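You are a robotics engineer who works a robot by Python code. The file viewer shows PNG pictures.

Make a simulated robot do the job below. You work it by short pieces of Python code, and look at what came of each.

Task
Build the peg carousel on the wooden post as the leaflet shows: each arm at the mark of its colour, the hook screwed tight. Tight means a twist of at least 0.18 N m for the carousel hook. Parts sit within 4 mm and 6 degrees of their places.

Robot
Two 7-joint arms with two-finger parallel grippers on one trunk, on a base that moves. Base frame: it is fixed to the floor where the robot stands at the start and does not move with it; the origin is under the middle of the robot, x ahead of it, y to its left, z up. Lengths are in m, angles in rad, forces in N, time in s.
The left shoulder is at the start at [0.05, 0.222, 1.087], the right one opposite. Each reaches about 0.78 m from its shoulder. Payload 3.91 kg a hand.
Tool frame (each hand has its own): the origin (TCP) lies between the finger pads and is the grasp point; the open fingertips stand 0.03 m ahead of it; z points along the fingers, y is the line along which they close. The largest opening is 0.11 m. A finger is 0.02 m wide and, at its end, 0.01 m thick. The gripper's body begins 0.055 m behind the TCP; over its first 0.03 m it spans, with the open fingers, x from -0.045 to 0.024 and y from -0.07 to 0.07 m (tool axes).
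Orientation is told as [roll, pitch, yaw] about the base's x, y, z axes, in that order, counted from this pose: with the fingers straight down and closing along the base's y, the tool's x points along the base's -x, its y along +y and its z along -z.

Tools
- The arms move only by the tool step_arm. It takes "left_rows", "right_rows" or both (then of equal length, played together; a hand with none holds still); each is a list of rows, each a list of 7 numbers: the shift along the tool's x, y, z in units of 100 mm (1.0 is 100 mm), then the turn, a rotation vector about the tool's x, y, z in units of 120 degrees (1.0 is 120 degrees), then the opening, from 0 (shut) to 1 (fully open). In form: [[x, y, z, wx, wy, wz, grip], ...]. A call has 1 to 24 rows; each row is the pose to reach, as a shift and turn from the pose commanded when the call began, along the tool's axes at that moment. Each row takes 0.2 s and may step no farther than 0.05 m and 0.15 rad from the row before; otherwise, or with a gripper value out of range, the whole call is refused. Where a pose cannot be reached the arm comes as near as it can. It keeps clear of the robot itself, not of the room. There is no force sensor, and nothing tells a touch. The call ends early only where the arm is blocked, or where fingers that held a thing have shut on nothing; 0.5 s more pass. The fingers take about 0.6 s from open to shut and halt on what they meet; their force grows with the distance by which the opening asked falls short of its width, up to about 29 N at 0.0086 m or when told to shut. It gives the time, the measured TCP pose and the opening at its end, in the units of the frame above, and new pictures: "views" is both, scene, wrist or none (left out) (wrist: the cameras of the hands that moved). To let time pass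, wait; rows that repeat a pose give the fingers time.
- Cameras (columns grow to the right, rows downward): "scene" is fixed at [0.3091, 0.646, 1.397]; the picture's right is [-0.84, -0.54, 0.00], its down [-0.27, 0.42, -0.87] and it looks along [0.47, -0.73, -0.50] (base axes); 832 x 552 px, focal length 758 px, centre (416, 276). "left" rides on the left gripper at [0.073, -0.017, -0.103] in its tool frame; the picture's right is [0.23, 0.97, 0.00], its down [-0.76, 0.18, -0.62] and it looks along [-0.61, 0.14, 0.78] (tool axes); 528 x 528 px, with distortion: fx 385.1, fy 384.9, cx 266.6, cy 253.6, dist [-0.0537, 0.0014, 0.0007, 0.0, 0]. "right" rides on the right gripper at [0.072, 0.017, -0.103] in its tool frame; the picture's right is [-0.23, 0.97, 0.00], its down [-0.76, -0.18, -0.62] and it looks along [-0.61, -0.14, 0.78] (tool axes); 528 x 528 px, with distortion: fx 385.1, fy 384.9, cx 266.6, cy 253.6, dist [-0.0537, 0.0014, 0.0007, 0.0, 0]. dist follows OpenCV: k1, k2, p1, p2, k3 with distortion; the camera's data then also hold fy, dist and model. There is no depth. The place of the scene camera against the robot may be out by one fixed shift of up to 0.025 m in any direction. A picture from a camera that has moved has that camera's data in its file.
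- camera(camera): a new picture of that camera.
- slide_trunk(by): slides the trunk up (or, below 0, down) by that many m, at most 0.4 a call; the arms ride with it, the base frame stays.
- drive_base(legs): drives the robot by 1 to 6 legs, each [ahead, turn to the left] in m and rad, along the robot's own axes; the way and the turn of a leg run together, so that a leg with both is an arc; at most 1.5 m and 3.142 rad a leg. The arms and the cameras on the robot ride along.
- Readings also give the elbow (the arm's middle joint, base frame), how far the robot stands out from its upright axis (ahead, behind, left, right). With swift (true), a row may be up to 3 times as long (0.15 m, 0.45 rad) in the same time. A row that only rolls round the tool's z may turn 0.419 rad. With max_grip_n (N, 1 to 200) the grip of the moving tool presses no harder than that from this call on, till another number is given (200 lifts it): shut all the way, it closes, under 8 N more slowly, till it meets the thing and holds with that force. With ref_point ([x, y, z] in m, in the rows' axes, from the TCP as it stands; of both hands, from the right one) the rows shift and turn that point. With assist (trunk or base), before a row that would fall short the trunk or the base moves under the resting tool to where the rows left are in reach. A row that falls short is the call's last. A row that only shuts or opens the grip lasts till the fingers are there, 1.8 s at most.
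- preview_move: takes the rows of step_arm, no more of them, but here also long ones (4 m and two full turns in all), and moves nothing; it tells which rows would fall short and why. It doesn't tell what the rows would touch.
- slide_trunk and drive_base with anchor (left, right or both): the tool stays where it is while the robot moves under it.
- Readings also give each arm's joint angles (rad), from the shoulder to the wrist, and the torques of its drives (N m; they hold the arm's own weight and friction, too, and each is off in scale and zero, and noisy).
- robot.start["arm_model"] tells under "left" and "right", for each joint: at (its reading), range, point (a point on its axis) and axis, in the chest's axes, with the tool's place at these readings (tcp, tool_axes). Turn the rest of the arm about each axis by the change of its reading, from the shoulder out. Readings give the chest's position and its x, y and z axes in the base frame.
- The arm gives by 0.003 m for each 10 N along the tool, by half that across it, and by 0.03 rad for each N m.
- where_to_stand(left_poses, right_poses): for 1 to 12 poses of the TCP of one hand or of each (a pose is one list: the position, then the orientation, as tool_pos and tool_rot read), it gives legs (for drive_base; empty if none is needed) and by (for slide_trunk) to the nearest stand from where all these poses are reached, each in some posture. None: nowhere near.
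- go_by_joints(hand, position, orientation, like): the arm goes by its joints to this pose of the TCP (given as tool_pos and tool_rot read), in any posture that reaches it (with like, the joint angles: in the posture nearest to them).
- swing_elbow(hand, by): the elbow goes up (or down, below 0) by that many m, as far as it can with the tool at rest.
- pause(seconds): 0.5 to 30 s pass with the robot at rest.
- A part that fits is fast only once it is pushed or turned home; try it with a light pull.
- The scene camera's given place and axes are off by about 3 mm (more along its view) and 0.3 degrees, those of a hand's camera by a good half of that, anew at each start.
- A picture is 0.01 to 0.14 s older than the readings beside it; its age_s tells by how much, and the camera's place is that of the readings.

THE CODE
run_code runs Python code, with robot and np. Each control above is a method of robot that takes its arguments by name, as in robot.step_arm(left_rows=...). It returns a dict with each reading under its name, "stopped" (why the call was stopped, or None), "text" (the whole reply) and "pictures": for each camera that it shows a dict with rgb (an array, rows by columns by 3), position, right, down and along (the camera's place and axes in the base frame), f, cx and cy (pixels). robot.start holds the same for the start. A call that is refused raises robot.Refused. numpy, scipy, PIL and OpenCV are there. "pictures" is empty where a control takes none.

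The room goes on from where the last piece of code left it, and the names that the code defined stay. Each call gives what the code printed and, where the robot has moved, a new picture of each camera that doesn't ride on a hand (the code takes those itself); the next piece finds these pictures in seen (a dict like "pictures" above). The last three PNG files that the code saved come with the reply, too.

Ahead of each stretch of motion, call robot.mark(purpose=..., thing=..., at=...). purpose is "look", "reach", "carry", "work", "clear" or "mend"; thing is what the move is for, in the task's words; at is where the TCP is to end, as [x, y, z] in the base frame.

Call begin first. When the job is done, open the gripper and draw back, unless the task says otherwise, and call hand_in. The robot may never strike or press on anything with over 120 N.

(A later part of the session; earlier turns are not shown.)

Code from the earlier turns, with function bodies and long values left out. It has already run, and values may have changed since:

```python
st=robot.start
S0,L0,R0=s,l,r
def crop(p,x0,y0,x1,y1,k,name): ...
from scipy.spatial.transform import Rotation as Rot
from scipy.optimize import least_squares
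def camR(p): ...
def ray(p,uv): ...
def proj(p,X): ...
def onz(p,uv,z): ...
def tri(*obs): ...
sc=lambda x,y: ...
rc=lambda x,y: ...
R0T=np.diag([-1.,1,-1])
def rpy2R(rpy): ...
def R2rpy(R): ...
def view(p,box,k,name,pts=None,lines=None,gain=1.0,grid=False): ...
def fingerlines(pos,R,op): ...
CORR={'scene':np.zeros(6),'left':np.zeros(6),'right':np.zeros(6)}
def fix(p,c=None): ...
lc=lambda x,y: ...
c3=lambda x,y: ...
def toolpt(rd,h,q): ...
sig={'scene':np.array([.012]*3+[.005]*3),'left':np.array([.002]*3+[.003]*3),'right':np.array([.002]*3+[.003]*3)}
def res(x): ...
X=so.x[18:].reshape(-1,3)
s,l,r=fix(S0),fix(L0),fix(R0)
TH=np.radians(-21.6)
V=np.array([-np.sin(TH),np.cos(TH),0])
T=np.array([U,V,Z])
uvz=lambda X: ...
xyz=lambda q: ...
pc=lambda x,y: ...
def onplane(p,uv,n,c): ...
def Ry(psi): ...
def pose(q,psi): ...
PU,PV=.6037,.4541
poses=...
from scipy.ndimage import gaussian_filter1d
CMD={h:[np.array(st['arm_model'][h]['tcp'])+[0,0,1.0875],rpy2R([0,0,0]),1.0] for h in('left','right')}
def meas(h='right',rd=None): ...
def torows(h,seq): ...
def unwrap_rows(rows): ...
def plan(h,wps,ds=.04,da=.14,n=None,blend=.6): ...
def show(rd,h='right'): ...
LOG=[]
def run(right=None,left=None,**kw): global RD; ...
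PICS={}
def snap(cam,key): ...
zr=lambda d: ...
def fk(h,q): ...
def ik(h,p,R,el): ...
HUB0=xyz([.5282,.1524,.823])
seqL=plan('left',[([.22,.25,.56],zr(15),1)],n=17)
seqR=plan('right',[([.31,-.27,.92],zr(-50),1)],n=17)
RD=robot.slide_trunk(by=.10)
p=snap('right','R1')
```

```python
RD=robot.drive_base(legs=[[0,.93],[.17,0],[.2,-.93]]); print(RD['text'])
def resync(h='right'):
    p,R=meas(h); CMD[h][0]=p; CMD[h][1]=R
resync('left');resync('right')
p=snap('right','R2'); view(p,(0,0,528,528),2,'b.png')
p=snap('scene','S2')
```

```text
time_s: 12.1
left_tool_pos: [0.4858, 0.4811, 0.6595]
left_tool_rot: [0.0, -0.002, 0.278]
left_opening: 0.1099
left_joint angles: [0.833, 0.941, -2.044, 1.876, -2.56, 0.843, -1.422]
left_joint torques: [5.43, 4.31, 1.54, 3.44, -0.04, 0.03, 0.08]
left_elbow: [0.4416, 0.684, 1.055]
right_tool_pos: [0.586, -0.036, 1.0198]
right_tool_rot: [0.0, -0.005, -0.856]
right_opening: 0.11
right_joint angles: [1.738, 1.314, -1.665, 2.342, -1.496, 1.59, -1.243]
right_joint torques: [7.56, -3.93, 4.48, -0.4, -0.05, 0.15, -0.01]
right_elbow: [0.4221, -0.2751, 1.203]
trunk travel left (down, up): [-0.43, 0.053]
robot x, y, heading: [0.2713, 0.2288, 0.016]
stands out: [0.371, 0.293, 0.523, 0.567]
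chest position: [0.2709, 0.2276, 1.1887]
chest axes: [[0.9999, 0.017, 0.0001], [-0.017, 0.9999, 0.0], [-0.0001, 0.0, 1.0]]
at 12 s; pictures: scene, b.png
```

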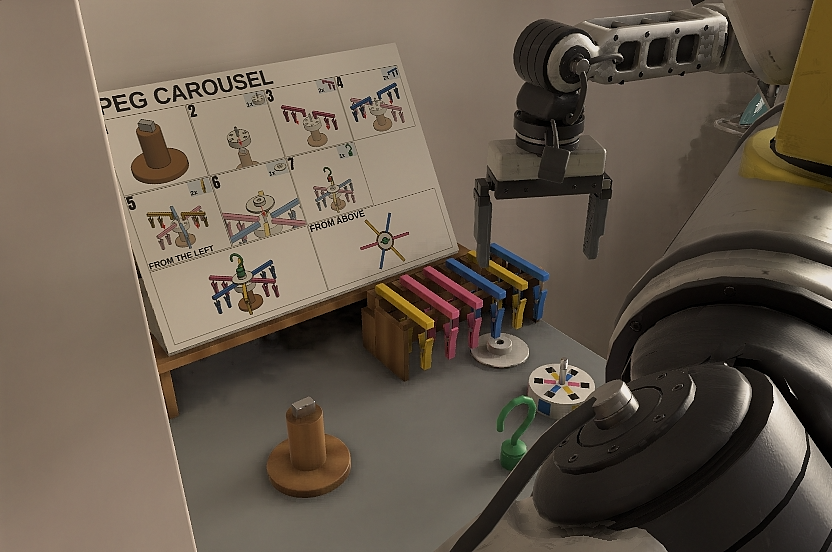

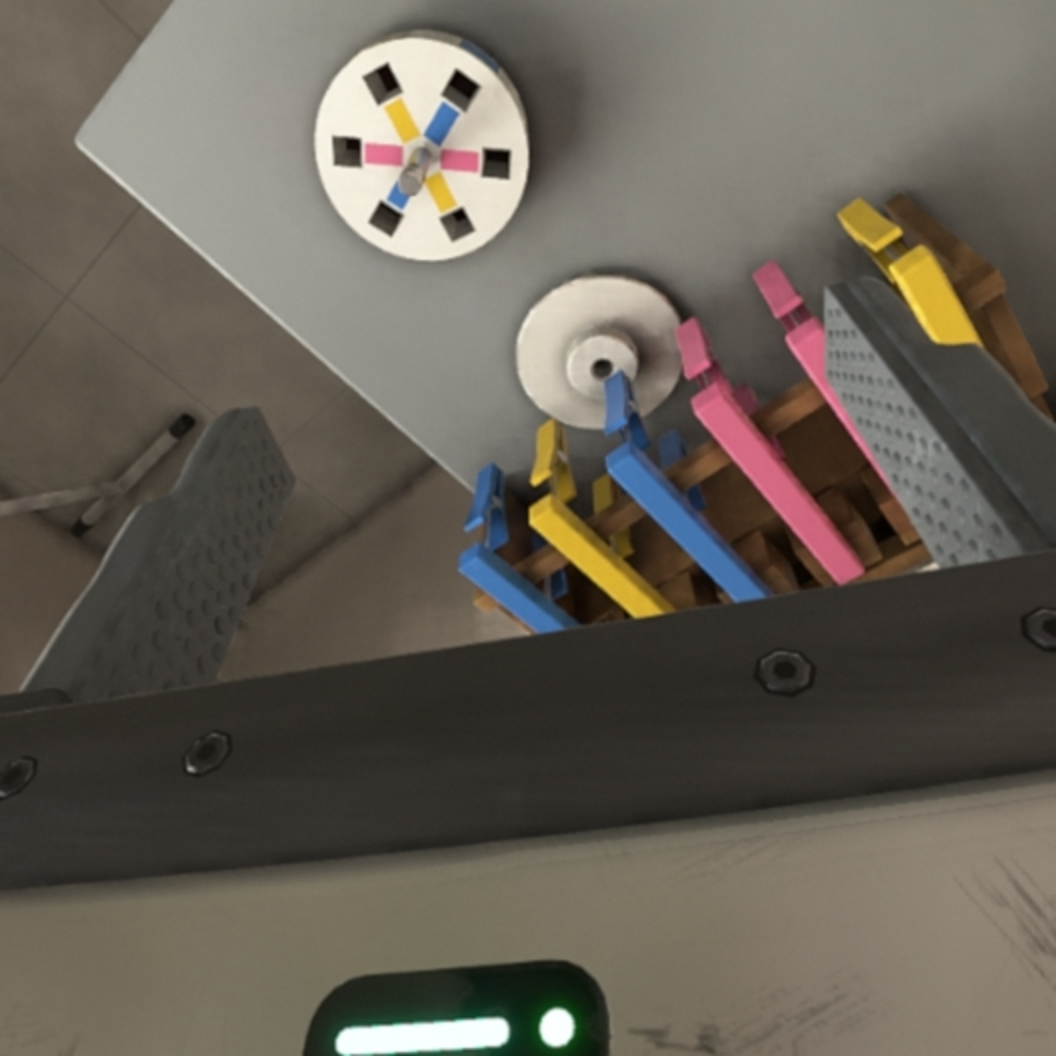

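```python
PSI=[np.degrees(RD['right_tool_rot'][2]-TH)]
def wp(q,psi,g):
    """waypoint in table axes; rotation measured from the present commanded pose"""
    d=psi-PSI[0]
    Rt=Ry(psi)@CMD['right'][1].T
    w=Rot.from_matrix(Rt).as_rotvec(); n=np.linalg.norm(w)
    if n>1e-6:
        alt=w*(1-2*np.pi/n)
        if abs(alt[2]-np.radians(d))<abs(w[2]-np.radians(d)): w=alt
    return (xyz(q),w,g)
def go(wps,ds=.04,da=.14,n=None,blend=.6,preview=False,**kw):
    seq=plan('right',[wp(*w) for w in wps],ds=ds,da=da,n=n,blend=blend)
    if preview:
        print(len(seq),robot.preview_move(right_rows=unwrap_rows(torows('right',seq))[-1::-max(1,int(np.ceil(len(seq)/24)))][::-1])['text']); return
    for i in range(0,len(seq),24):
        rd=run(right=seq[i:i+24],**kw)
        if rd['stopped']: break
    PSI[0]=wps[-1][1]; return rd
robot.mark(purpose='reach',thing='hub',at=[float(a) for a in HUB0+[0,0,.01]])
go([([.528,.152,.915],-135.4,1)])
p=snap('right','R3'); view(p,(0,0,528,528),2,'b.png')
p=snap('scene','S3'); view(p,(440,80,700,420),4,'a.png',gain=1.7)
```

```text
t 15.6 stop None uvz [0.5285 0.1507 0.9141] psi -135.62 zaxis [-0.0007  0.0021] open 0.11 | err mm [ 0.5 -1.3 -0.9] mrad [ 2.1  0.7 -3.8]
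   q [1.388, 1.433, -1.759, 2.419, -1.869, 1.349, 0.639] tau [6.67, 0.17, 4.04, 1.77, 0.09, 0.21, 0.03] elbow [ 0.467  -0.1202  1.1732] chest z 1.1887
at 16 s; pictures: scene, b.png, a.png
```

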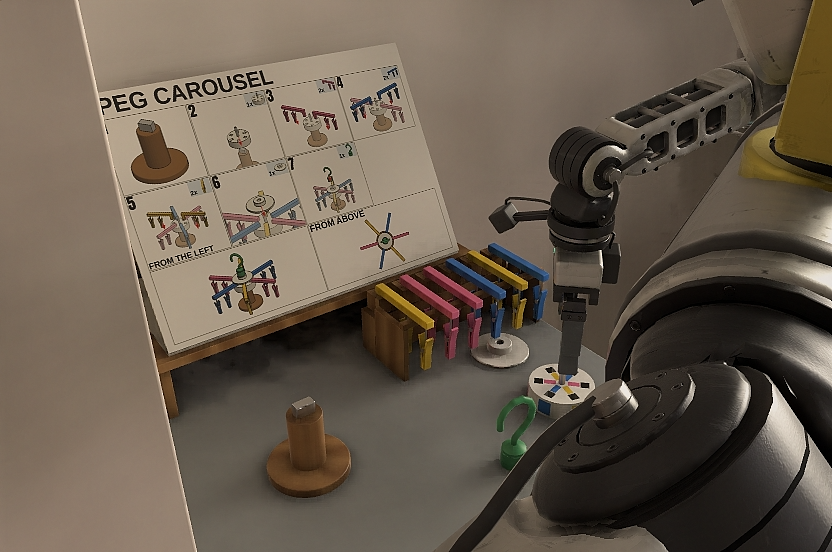

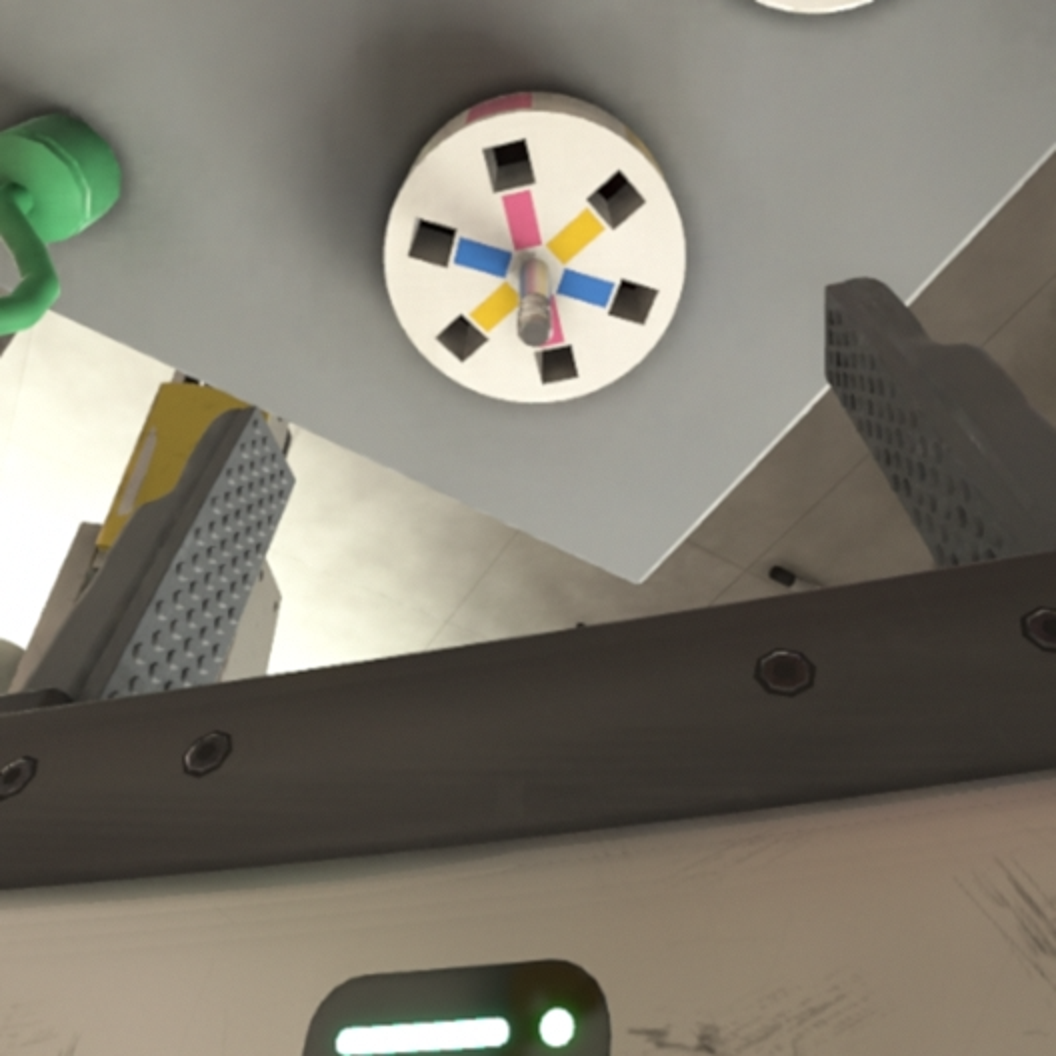

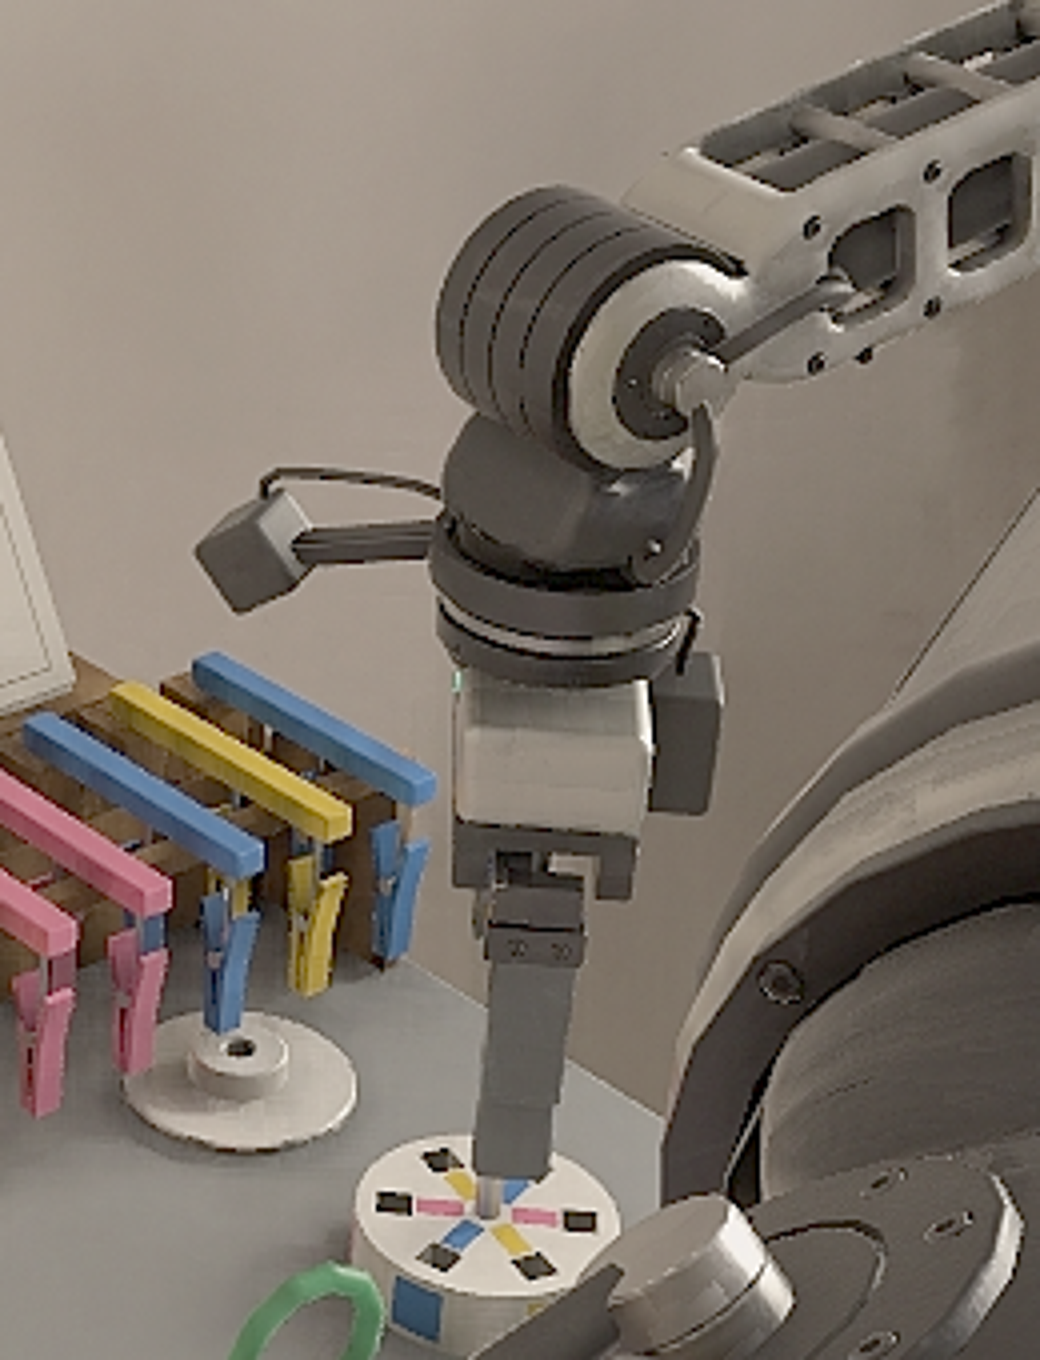

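```python
from scipy.ndimage import map_coordinates
def seg(A,B,n=3,a=.25,b=.75):
    A=np.array(A,float);B=np.array(B,float); t=np.linspace(a,b,n)[:,None]; d=(B-A)/np.linalg.norm(B-A)
    return np.hstack([A+t*(B-A),np.tile(d,(n,1))])
def circ(c,r_,angs):
    a=np.radians(angs); return np.hstack([np.array(c)+r_*np.stack([np.cos(a),np.sin(a),0*a],1),np.stack([-np.sin(a),np.cos(a),0*a],1)])
def hubE(h,g):
    c=np.array(h[:3]); E=[circ(c,g[0],np.arange(0,360,7.5)+np.degrees(h[3]))]
    for k in range(6):
        a=h[3]+k*np.pi/3; e=np.array([np.cos(a),np.sin(a),0]); f=np.array([-e[1],e[0],0]); o=c+g[1]*e
        q=[o+g[2]*(i*e+j*f) for i,j in((1,1),(-1,1),(-1,-1),(1,-1),(1,1))]
        E+=[seg(q[i],q[i+1]) for i in range(4)]
    return np.vstack(E)
def findedges(p,E,w=3.,thr=12):
    uv=proj(p,xyz(E[:,:3])); t=proj(p,xyz(E[:,:3]+1e-4*E[:,3:]))-uv; t/=np.linalg.norm(t,axis=1)[:,None]; nrm=np.stack([t[:,1],-t[:,0]],1)
    ss=np.arange(-w-1,w+1.01,.1); P_=uv[:,None,:]+ss[None,:,None]*nrm[:,None,:]
    im=p['rgb'].astype(float)
    prof=np.stack([map_coordinates(im[:,:,c],[P_[...,1],P_[...,0]],order=1,mode='nearest') for c in range(3)],-1)
    g=np.linalg.norm(gaussian_filter1d(prof,6,axis=1,order=1,mode='nearest'),axis=-1)*10
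    g=g[:,10:-10]; s2=ss[10:-10]; i=g.argmax(1); H_,W_=im.shape[:2]
    ok=(g.max(1)>thr)&(i>0)&(i<len(s2)-1)&(uv[:,0]>3)&(uv[:,1]>3)&(uv[:,0]<W_-4)&(uv[:,1]<H_-4)
    if p['name']=='right': ok&=uv[:,1]<355-uv[:,0]*.158
    return uv+s2[i][:,None]*nrm,nrm,ok
def eres(p,E,M): return (((proj(p,xyz(E[:,:3]))-M[0])*M[1]).sum(1))[M[2]]
DP={}
def cam(key,C=None,d=None):
    p=PICS[key]; q=fix(p,None if C is None else C[p['name']])
    d=DP.get(key) if d is None else d
    if d is not None and p['name']!='scene':
        tp=np.array(p['rd'][p['name']+'_tool_pos']); Rr=Rot.from_rotvec(d[3:]).as_matrix()
        q['position']=tp+Rr@(q['position']-tp)+d[:3]
        for k in('right','down','along'): q[k]=Rr@q[k]
    return q
PAR={'hub0':np.array([.5282,.1524,.823,np.radians(44.6)]),'hg':np.array([.038,.0275,.0048])}
OBS=[] # (picture, model function, weight in px, search width, mask)
for k in('S0','R0','R2','R3'): OBS.append([k,lambda P:hubE(P['hub0'],P['hg']),.5,None])
PTS=[('R0',c3(384,610),lambda P:toolpt(st,'right',[.009,-.055,.03]),3),('R0',c3(443,722),lambda P:toolpt(st,'right',[-.009,-.055,.03]),3),('R0',c3(1238,428),lambda P:toolpt(st,'right',[.009,.055,.03]),3),('R0',c3(1240,565),lambda P:toolpt(st,'right',[-.009,.055,.03]),3)]
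PAR['corner']=np.array([.4202,-.1175,.797])
for k,uv in(('S0',(680,406.5)),('R2',(37.5,70.5)),('R3',(319.5,291))): PTS.append((k,uv,lambda P:P['corner'],1.))
PAR['wash']=X[6].copy()
for k,uv in(('S0',sc(900,703)),('R0',rc(604,886)),('R2',(300.7,183.7))): PTS.append((k,uv,lambda P:P['wash'],.7))
def bundle(free=None,ws=(4,2.5,1.5),cams=True,keys=None,verbose=True):
    free=list(PAR) if free is None else free
    obs=[o for o in OBS if keys is None or o[0] in keys]; pts=[o for o in PTS if keys is None or o[0] in keys]
    ks=sorted({o[0] for o in obs+pts}); hk=[k for k in ks if PICS[k]['name']!='scene'] if cams else []
    for w in ws:
        Ms=[]
        for k,f,sg,mask in obs:
            M=list(findedges(cam(k),f(PAR),w if PICS[k]['name']!='scene' else min(w,2.),thr=12 if PICS[k]['name']!='scene' else 8))
            if mask is not None: M[2]=M[2]&mask
            Ms.append(M)
        def unpack(x):
            P=dict(PAR);i=0
            for n in free: P[n]=x[i:i+len(PAR[n])]; i+=len(PAR[n])
            C=dict(CORR);D={}
            if cams:
                for n in('scene','right'): C[n]=x[i:i+6]; i+=6
                for k in hk: D[k]=x[i:i+6]; i+=6
            return P,C,D
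        def f_(x,split=False):
            P,C,D=unpack(x); cs={k:cam(k,C,D.get(k)) for k in ks}; out=[]
            for (k,f,sg,_),M in zip(obs,Ms):
                e=eres(cs[k],f(P),M)/sg; out.append(e*sg if split else np.sign(e)*np.sqrt(np.log1p(e*e)))
            for k,uv,f,sg in pts: out.append((proj(cs[k],f(P))[0]-uv)/(1 if split else sg))
            if split: return out
            if cams:
                out+=[C[n]/sig[n] for n in('scene','right')]+[D[k]/np.array([.0003]*3+[.001]*3) for k in hk]
            out+=[(P[n]-PAR[n])/.05 for n in free]
            return np.concatenate(out)
        x0=np.concatenate([PAR[n] for n in free]+([CORR['scene'],CORR['right']]+[DP.get(k,np.zeros(6)) for k in hk] if cams else []))
        so=least_squares(f_,x0,x_scale=.001,max_nfev=12)
        P,C,D=unpack(so.x); PAR.update(P); CORR.update(C); DP.update(D)
    sd=np.sqrt(np.diag(np.linalg.inv(so.jac.T@so.jac))); SP,SC,SD=unpack(sd)
    if verbose:
        for n in free: print(n,PAR[n],'+-',SP[n])
        if cams:
            for n in('scene','right'): print(n,CORR[n],'+-',SC[n])
            print({k:(DP[k]*1e3).round(1).tolist() for k in hk})
        o=f_(so.x,True)
        print([(a[0],len(e),round(float(np.median(abs(e))),2) if len(e) else None) for a,e in zip(obs+pts,o)])
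import time;t0=time.time()
bundle(); print(time.time()-t0, np.degrees(PAR['hub0'][3]))
view(cam('R3'),(170,30,370,220),6,'a.png',pts=xyz(hubE(PAR['hub0'],PAR['hg'])[:,:3]))
view(cam('R2'),(300,150,500,320),6,'b.png',gain=1.6)
```

```text
hub0 [0.5291 0.1526 0.8227 0.779 ] +- [0.0003 0.0003 0.0012 0.0024]
hg [0.0391 0.0274 0.0051] +- [0.0001 0.0001 0.    ]
corner [ 0.4214 -0.1174  0.7972] +- [0.0009 0.0009 0.0018]
wash [ 0.6543 -0.1003  0.8142] +- [0.0007 0.0006 0.0016]
scene [ 0.0017  0.0121  0.0019 -0.0001  0.0006  0.0014] +- [0.0035 0.0034 0.0033 0.0033 0.0037 0.0031]
right [ 0.0002 -0.002   0.0009  0.0009  0.0013 -0.003 ] +- [0.0005 0.0007 0.0009 0.0021 0.0017 0.002 ]
{'R0': [-0.4, -0.2, -0.2, -0.7, 0.8, 0.2], 'R2': [0.4, 0.1, -0.1, 0.2, -0.9, -0.3], 'R3': [-0.2, 0.0, 0.3, 0.1, 0.3, 0.5]}
[('S0', 119, 0.11), ('R0', 114, 0.15), ('R2', 120, 0.1), ('R3', 120, 0.11), ('R0', 2, 0.94), ('R0', 2, 2.19), ('R0', 2, 0.37), ('R0', 2, 1.56), ('S0', 2, 0.36), ('R2', 2, 0.19), ('R3', 2, 0.08), ('S0', 2, 0.15), ('R0', 2, 0.18), ('R2', 2, 0.08)]
3.1304805278778076 44.63084535694106
at 16 s; pictures: a.png, b.png
```

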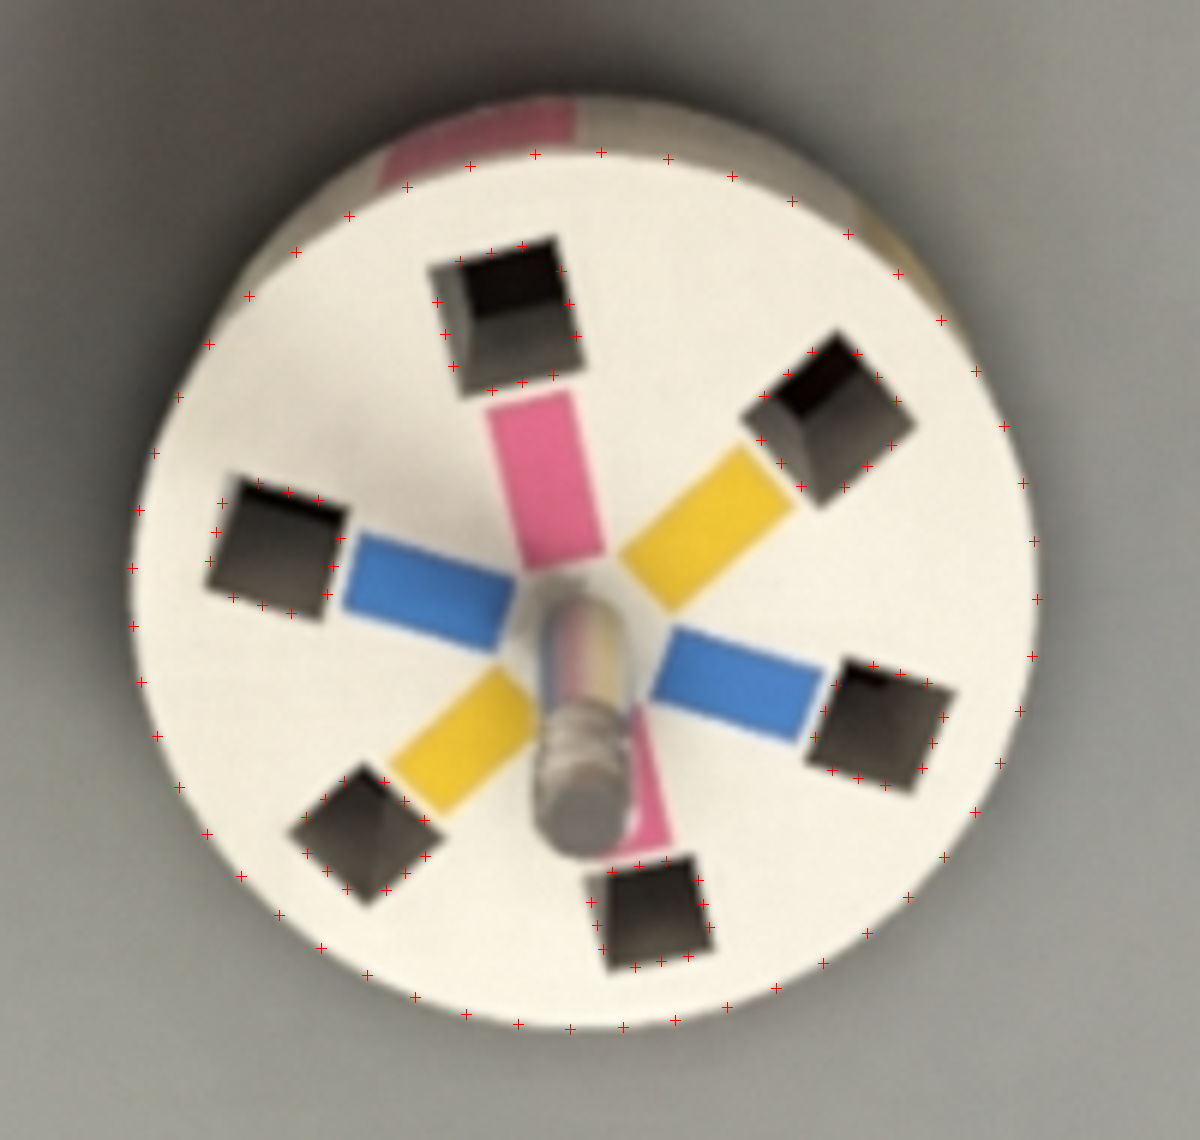

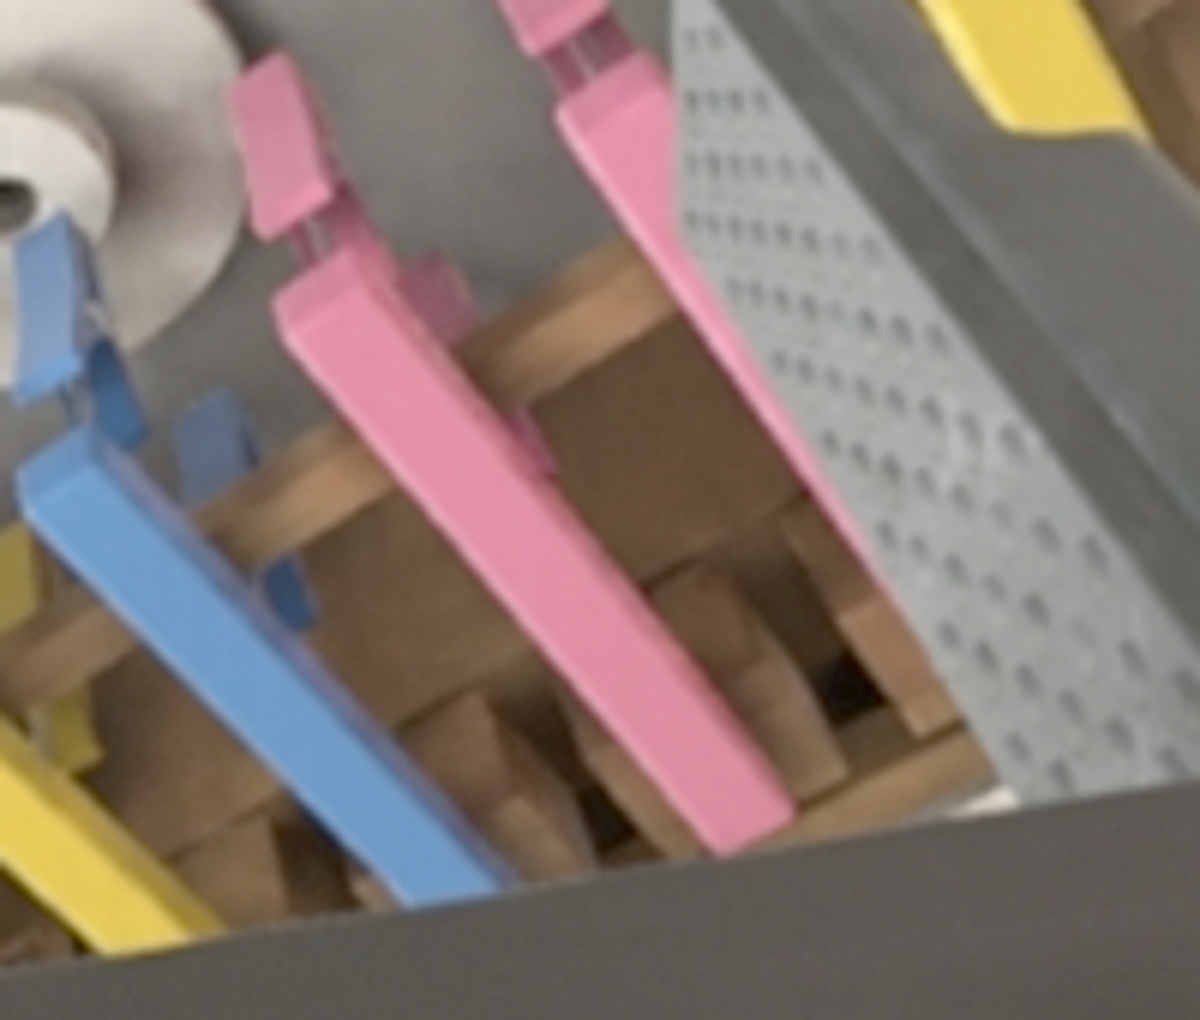

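```python
def grip(g,**kw):
    p,R,_=CMD['right']; return run(right=[(p,R,g)],**kw)
def mark(purpose,thing,q): robot.mark(purpose=purpose,thing=thing,at=[round(float(a),4) for a in xyz(q)])
mark('reach','hub',[.5291,.1526,.833])
go([([.5288,.1533,.8335],-135.25,.092/.11)],ds=.025)
grip(0)
p=snap('right','R4'); view(p,(0,0,528,528),2,'b.png')
PAR['hub4']=PAR['hub0'].copy()
mk=np.ones(120,bool)
mk[9:18]=False; mk[31:40]=False
OBS.append(['R4',lambda P:hubE([P['hub4'][0],P['hub4'][1],P['hub0'][2],P['hub4'][3]],P['hg']),.5,mk])
bundle()
view(cam('R4'),(120,50,430,340),4,'a.png',pts=xyz(hubE(PAR['hub4'],PAR['hg'])[mk,:3]))
```

```text
t 17.0 stop None uvz [0.5285 0.1543 0.8306] psi -135.51 zaxis [-0.0007 -0.0007] open 0.0929 | err mm [-0.3  1.  -2.9] mrad [-0.7  0.7 -4.5]
   q [1.253, 1.302, -1.93, 2.265, -2.1, 1.14, 0.714] tau [7.01, 1.2, 3.7, 2.28, -0.17, 0.05, 0.03] elbow [ 0.4891 -0.1007  1.1522] chest z 1.1888
t 18.0 stop None uvz [0.5297 0.1543 0.8317] psi -135.33 zaxis [-0.0028 -0.0028] open 0.0766 | err mm [ 0.9  1.  -1.8] mrad [-2.8  2.8 -1.5]
   q [1.253, 1.306, -1.927, 2.262, -2.093, 1.138, 0.702] tau [7.13, 1.15, 3.62, 2.42, -0.17, 0.21, -0.04] elbow [ 0.4891 -0.1007  1.1522] chest z 1.1888
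hub0 [0.5291 0.1526 0.8224 0.7791] +- [0.0003 0.0003 0.0011 0.0024]
hg [0.0391 0.0274 0.0052] +- [0.0001 0.0001 0.    ]
corner [ 0.4212 -0.1176  0.7968] +- [0.0009 0.0009 0.0017]
wash [ 0.6544 -0.1003  0.8139] +- [0.0007 0.0006 0.0015]
hub4 [0.5292 0.152  0.8227 0.7861] +- [0.0005 0.0004 0.05   0.0028]
scene [ 0.0015  0.0122  0.0005 -0.      0.0006  0.0014] +- [0.0035 0.0034 0.0031 0.0033 0.0037 0.0031]
right [ 0.0004 -0.0021  0.0007  0.0006  0.0008 -0.0036] +- [0.0005 0.0007 0.0009 0.0017 0.0016 0.0019]
{'R0': [-0.4, -0.3, -0.2, -0.8, 0.9, 0.1], 'R2': [0.4, 0.1, -0.1, 0.3, -1.1, -0.3], 'R3': [-0.2, 0.0, 0.1, 0.1, 0.3, 0.5], 'R4': [0.0, 0.0, 0.2, 0.2, 0.2, -0.0]}
[('S0', 119, 0.1), ('R0', 114, 0.2), ('R2', 120, 0.1), ('R3', 120, 0.09), ('R4', 95, 0.18), ('R0', 2, 0.83), ('R0', 2, 2.12), ('R0', 2, 0.57), ('R0', 2, 1.55), ('S0', 2, 0.35), ('R2', 2, 0.19), ('R3', 2, 0.09), ('S0', 2, 0.16), ('R0', 2, 0.18), ('R2', 2, 0.08)]
at 18 s; pictures: scene, b.png, a.png
```

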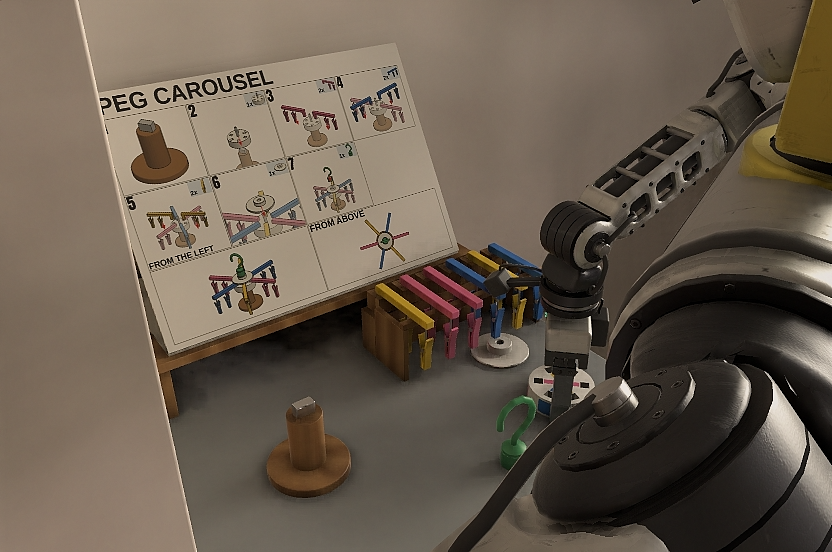

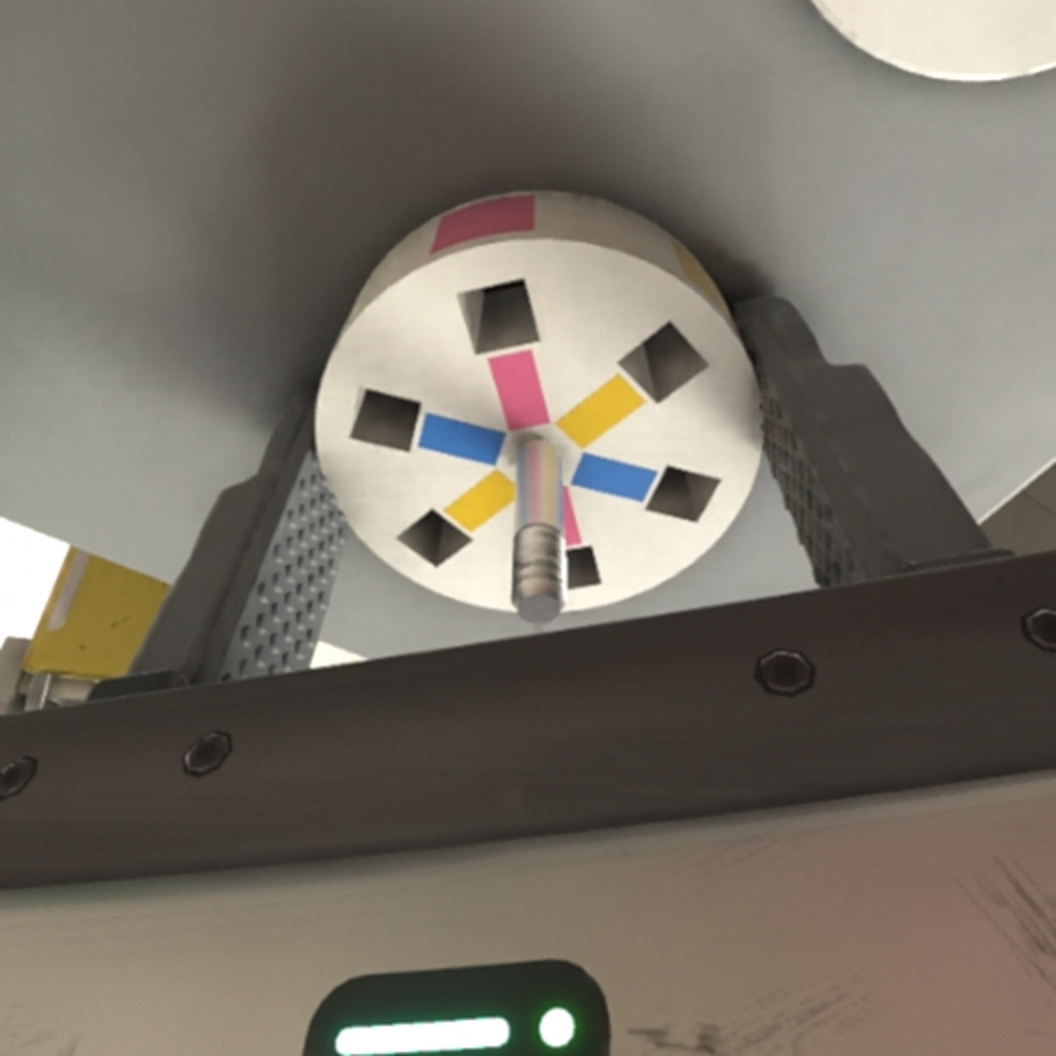

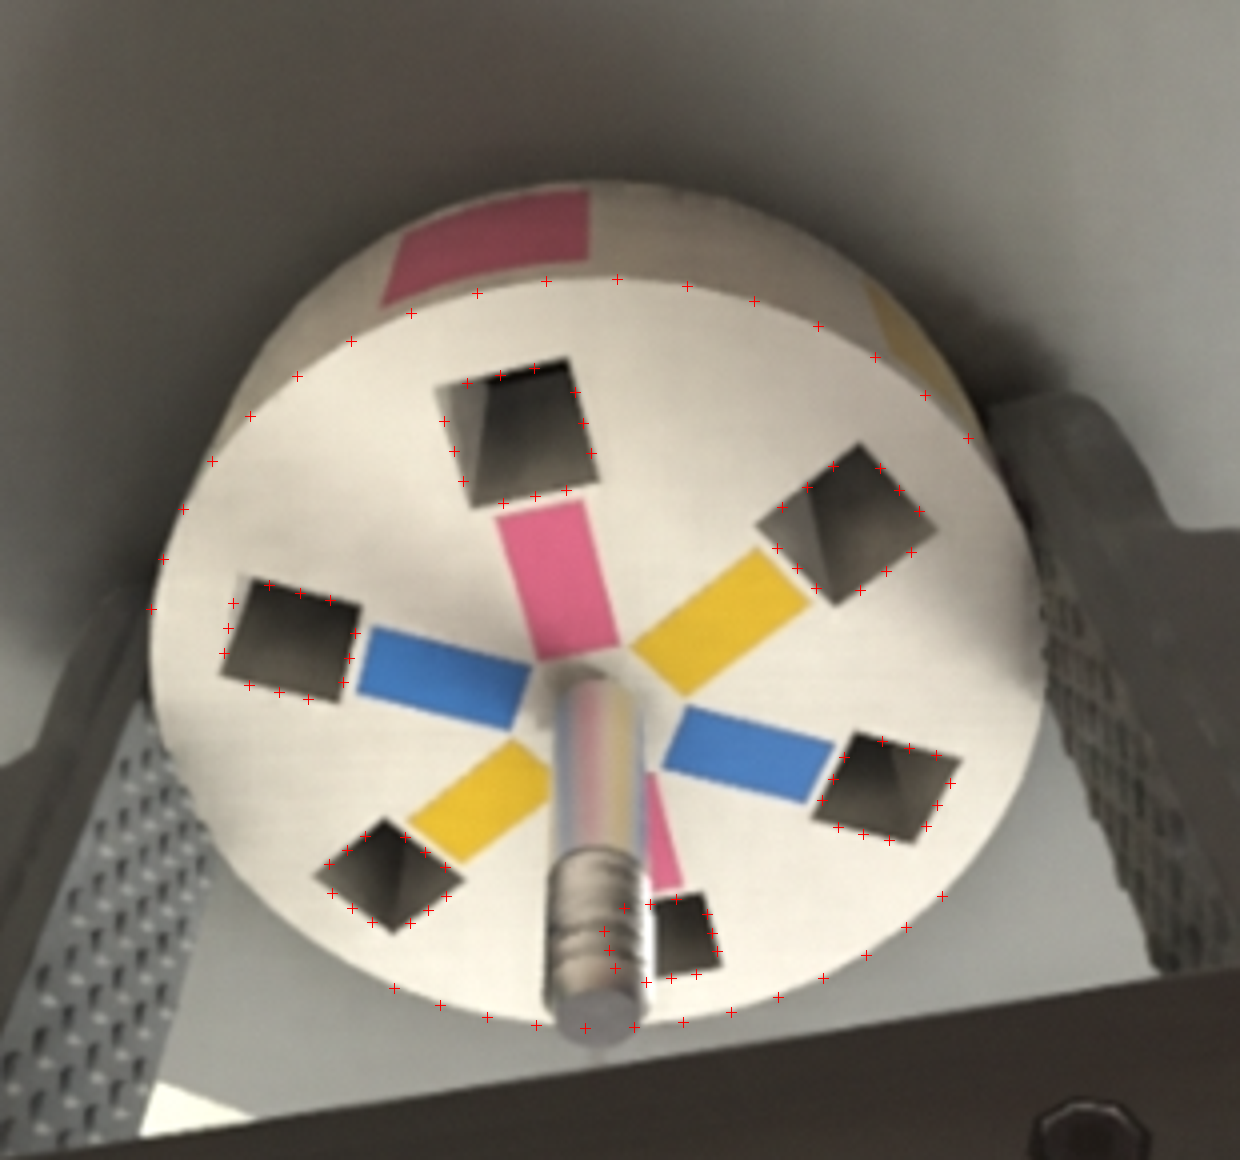

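```python
mark('carry','hub',[PU,PV,.909])
go([([.531,.158,.935],-130,0),([.56,.25,.96],-115,0),([PU,.412,.955],-90,0)],ds=.035,blend=.9)
p=snap('right','R5'); view(p,(0,0,528,528),2,'b.png')
p=snap('scene','S5'); view(p,(230,230,450,510),4,'a.png',gain=1.7)
for k in('R0','R1','R2','R3','R4','R5'):
    tp,R=meas('right',PICS[k]['rd']); print(k,R.T@(PICS[k]['position']-tp),R.T@PICS[k]['along'],R.T@PICS[k]['right'])
```

```text
t 21.1 stop None uvz [0.6015 0.4117 0.9551] psi -89.95 zaxis [-0.009  0.003] open 0.0766 | err mm [-2.2 -0.3  0.1] mrad [3.  9.  0.8]
   q [1.557, 0.463, -1.695, 1.688, -1.593, 1.442, 0.051] tau [14.22, -2.33, 5.92, -0.22, -0.18, 0.07, 0.05] elbow [0.5966 0.1247 1.1812] chest z 1.187
R0 [ 0.0713  0.0164 -0.1028] [-0.6074 -0.1413  0.7817] [-0.2294  0.9734 -0.0023]
R1 [ 0.0717  0.018  -0.1047] [-0.6087 -0.1399  0.781 ] [-0.2243  0.9745 -0.0001]
R2 [ 0.0733  0.0163 -0.1037] [-0.6046 -0.1421  0.7838] [-0.2275  0.9737  0.0011]
R3 [ 0.0751  0.0155 -0.1042] [-0.6071 -0.1393  0.7824] [-0.2252  0.9743 -0.0014]
R4 [ 0.0728  0.0175 -0.1037] [-0.6068 -0.1426  0.7819] [-0.2258  0.9742  0.0024]
R5 [ 0.0733  0.0179 -0.1038] [-0.6073 -0.1407  0.7819] [-0.2289  0.9734 -0.0026]
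at 21 s; pictures: scene, b.png, a.png
```

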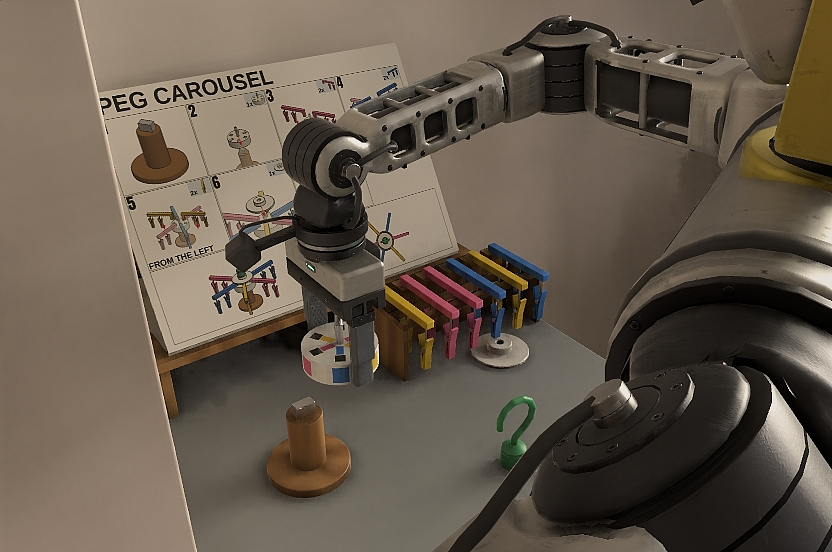

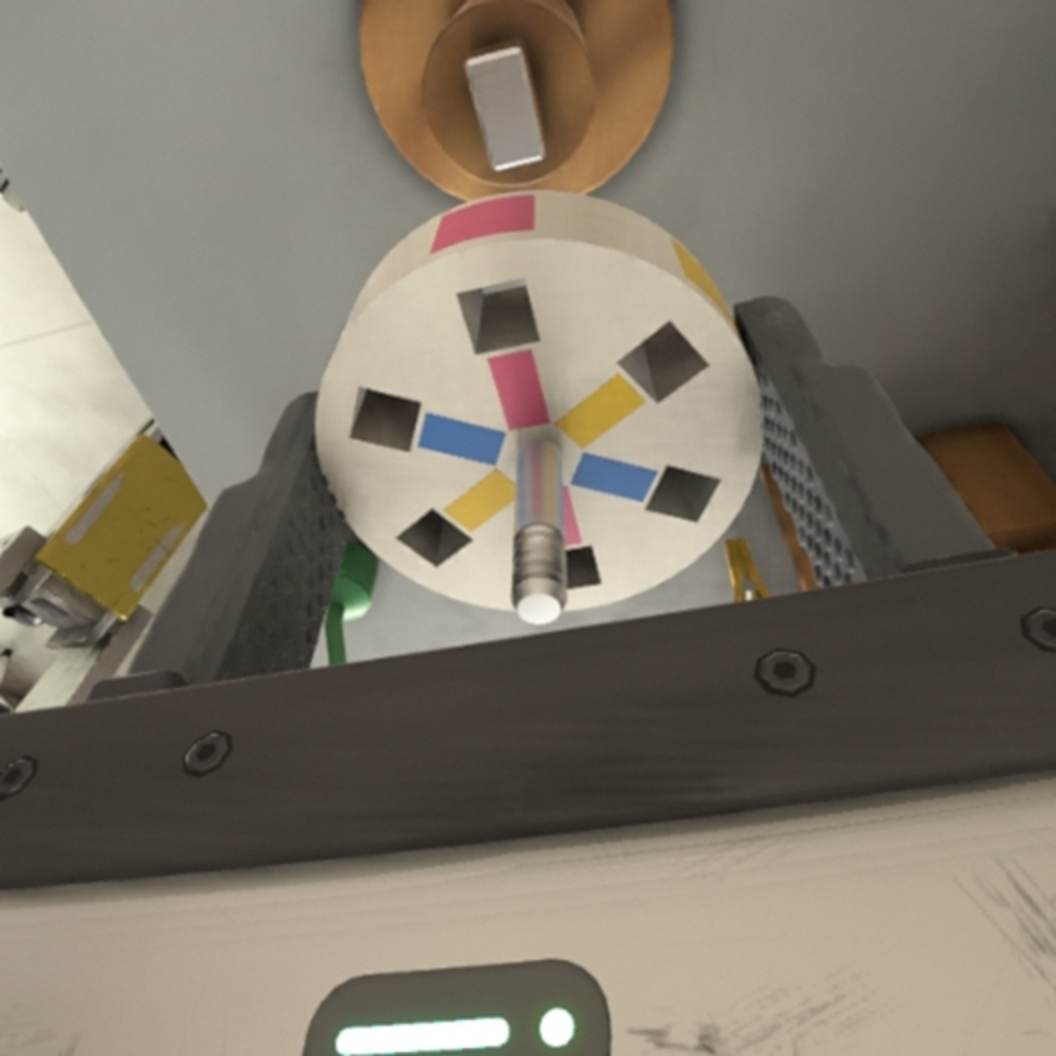

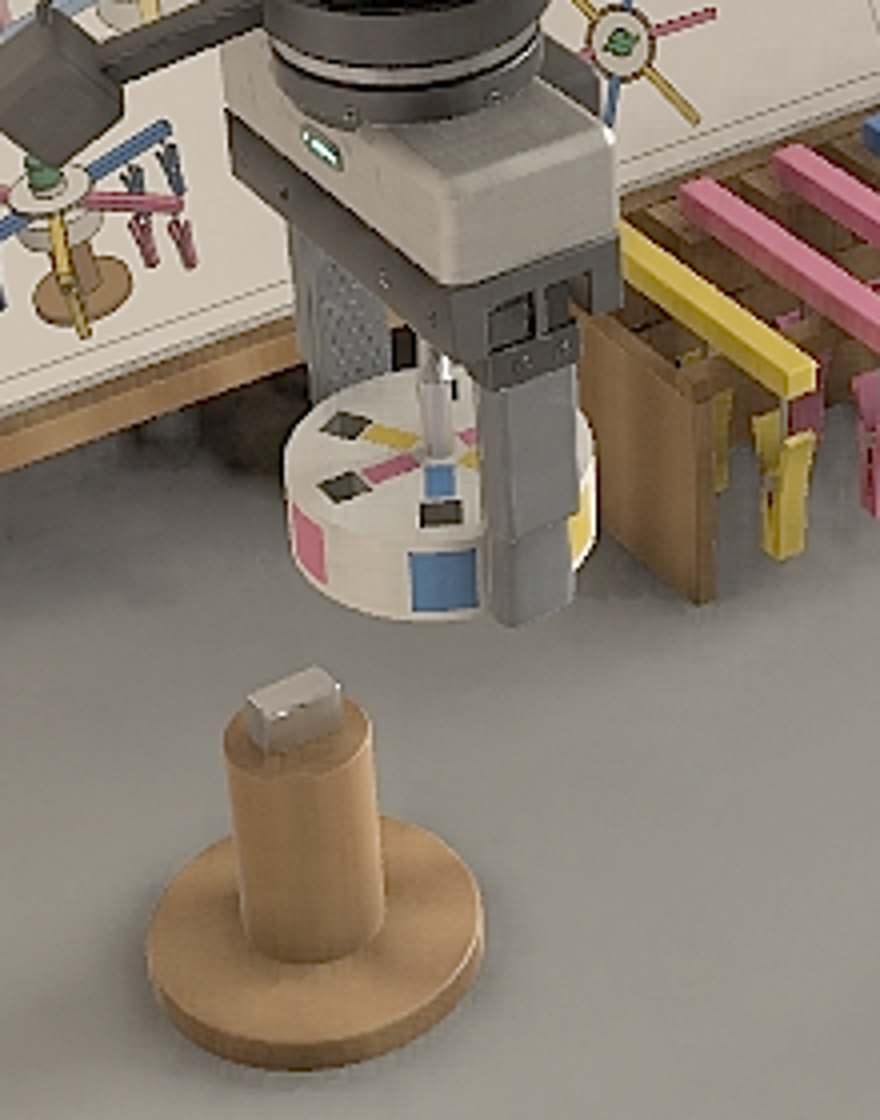

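```python
o=robot.camera(camera='right'); print(o['text']); print(o['pictures']['right']['position'],PICS['R5']['position'],RD['right_tool_pos'])
MP=np.array([.0725,.017,-.1035]); MR=Rot.from_matrix(np.array([meas('right',PICS[k]['rd'])[1].T@camR(PICS[k]) for k in('R0','R1','R2','R3','R4','R5')])).mean().as_matrix()
def fused(key):
    p=PICS[key]
    if 'tool' not in p:
        tp,R=meas('right',p['rd']); R2=camR(p)@MR.T
        Rm=Rot.from_matrix(np.array([R,R2])).mean().as_matrix()
        p['tool']=(.6*tp+.4*(p['position']-Rm@MP),Rm)
    return p['tool']
def tool(key,d=None):
    tp,R=fused(key); d=DP.get(key) if d is None else d
    if d is not None: tp=tp+d[:3]; R=Rot.from_rotvec(d[3:]).as_matrix()@R
    return tp,R
def cam(key,C=None,d=None):
    p=PICS[key]
    if p['name']=='right':
        tp,R=tool(key,d); TOOL[key]=(tp,R); p=dict(p); p['position']=tp+R@MP; p['right'],p['down'],p['along']=(R@MR).T
    return fix(p,None if C is None else C[p['name']])
TOOL={}
def inhand(key,E):
    """E in hand axes (x away from the camera, y as the tool's, z up) -> table axes"""
    tp,R=TOOL[key]; M=T@R@R0T
    return np.hstack([E[:,:3]@M.T+uvz(tp),E[:,3:]@M.T])
def rigid(E,h):
    M=Rot.from_rotvec(h[3:6]).as_matrix(); return np.hstack([E[:,:3]@M.T+h[:3],E[:,3:]@M.T])
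def postE(P,part):
    u,v,a,zk,hl,hw,zp,rp,zb,rb=P['post']; e=np.array([np.cos(a),np.sin(a),0]); f=np.array([-e[1],e[0],0]); o=np.array([u,v,zk])
    q=[o+i*hl*e+j*hw*f for i,j in((1,1),(-1,1),(-1,-1),(1,-1),(1,1))]
    E=[seg(q[i],q[i+1],6,.2,.8) for i in range(4)]
    if part=='R': E+=[circ([u,v,zp],rp,np.arange(0,360,12)),circ([u,v,zb],rb,np.r_[170:250:5,295:380:5])]
    else: E+=[circ([u,v,zp],rp,np.r_[20:280:12]),circ([u,v,zb],rb,np.r_[5:300:8])]
    return np.vstack(E)
PAR['post']=np.array([.6037,.4541,np.pi/2,.8885,.012,.0055,.8765,.018,.807,.045])
PAR['hubh']=np.array([.002,0,-.0093,0,0,.005])
DP.clear()
for k in('R4','R5'): cam(k)
OBS=[o for o in OBS if o[0]!='R4']; del PAR['hub4']
hh=lambda k:(lambda P:inhand(k,rigid(hubE([0,0,0,np.pi],P['hg']),P['hubh'])))
mk[84:96]=False; mk[22:26]=False
ms=np.ones(120,bool); ms[11:37]=False; ms[72:108]=False
OBS+=[['R5',hh('R5'),.5,mk],['S5',hh('R5'),.5,ms]]
view(cam('R5'),(170,0,350,120),6,'a.png',pts=xyz(postE(PAR,'R')[:,:3]))
view(cam('S5'),(250,310,400,510),6,'b.png',pts=xyz(np.vstack([postE(PAR,'S'),hh('R5')(PAR)[ms]])[:,:3]),gain=1.6)
```

```text
taken
[0.7551 0.2224 1.059 ] [0.7551 0.2224 1.059 ] [0.7108, 0.1614, 0.9551]
at 21 s; pictures: a.png, b.png
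```

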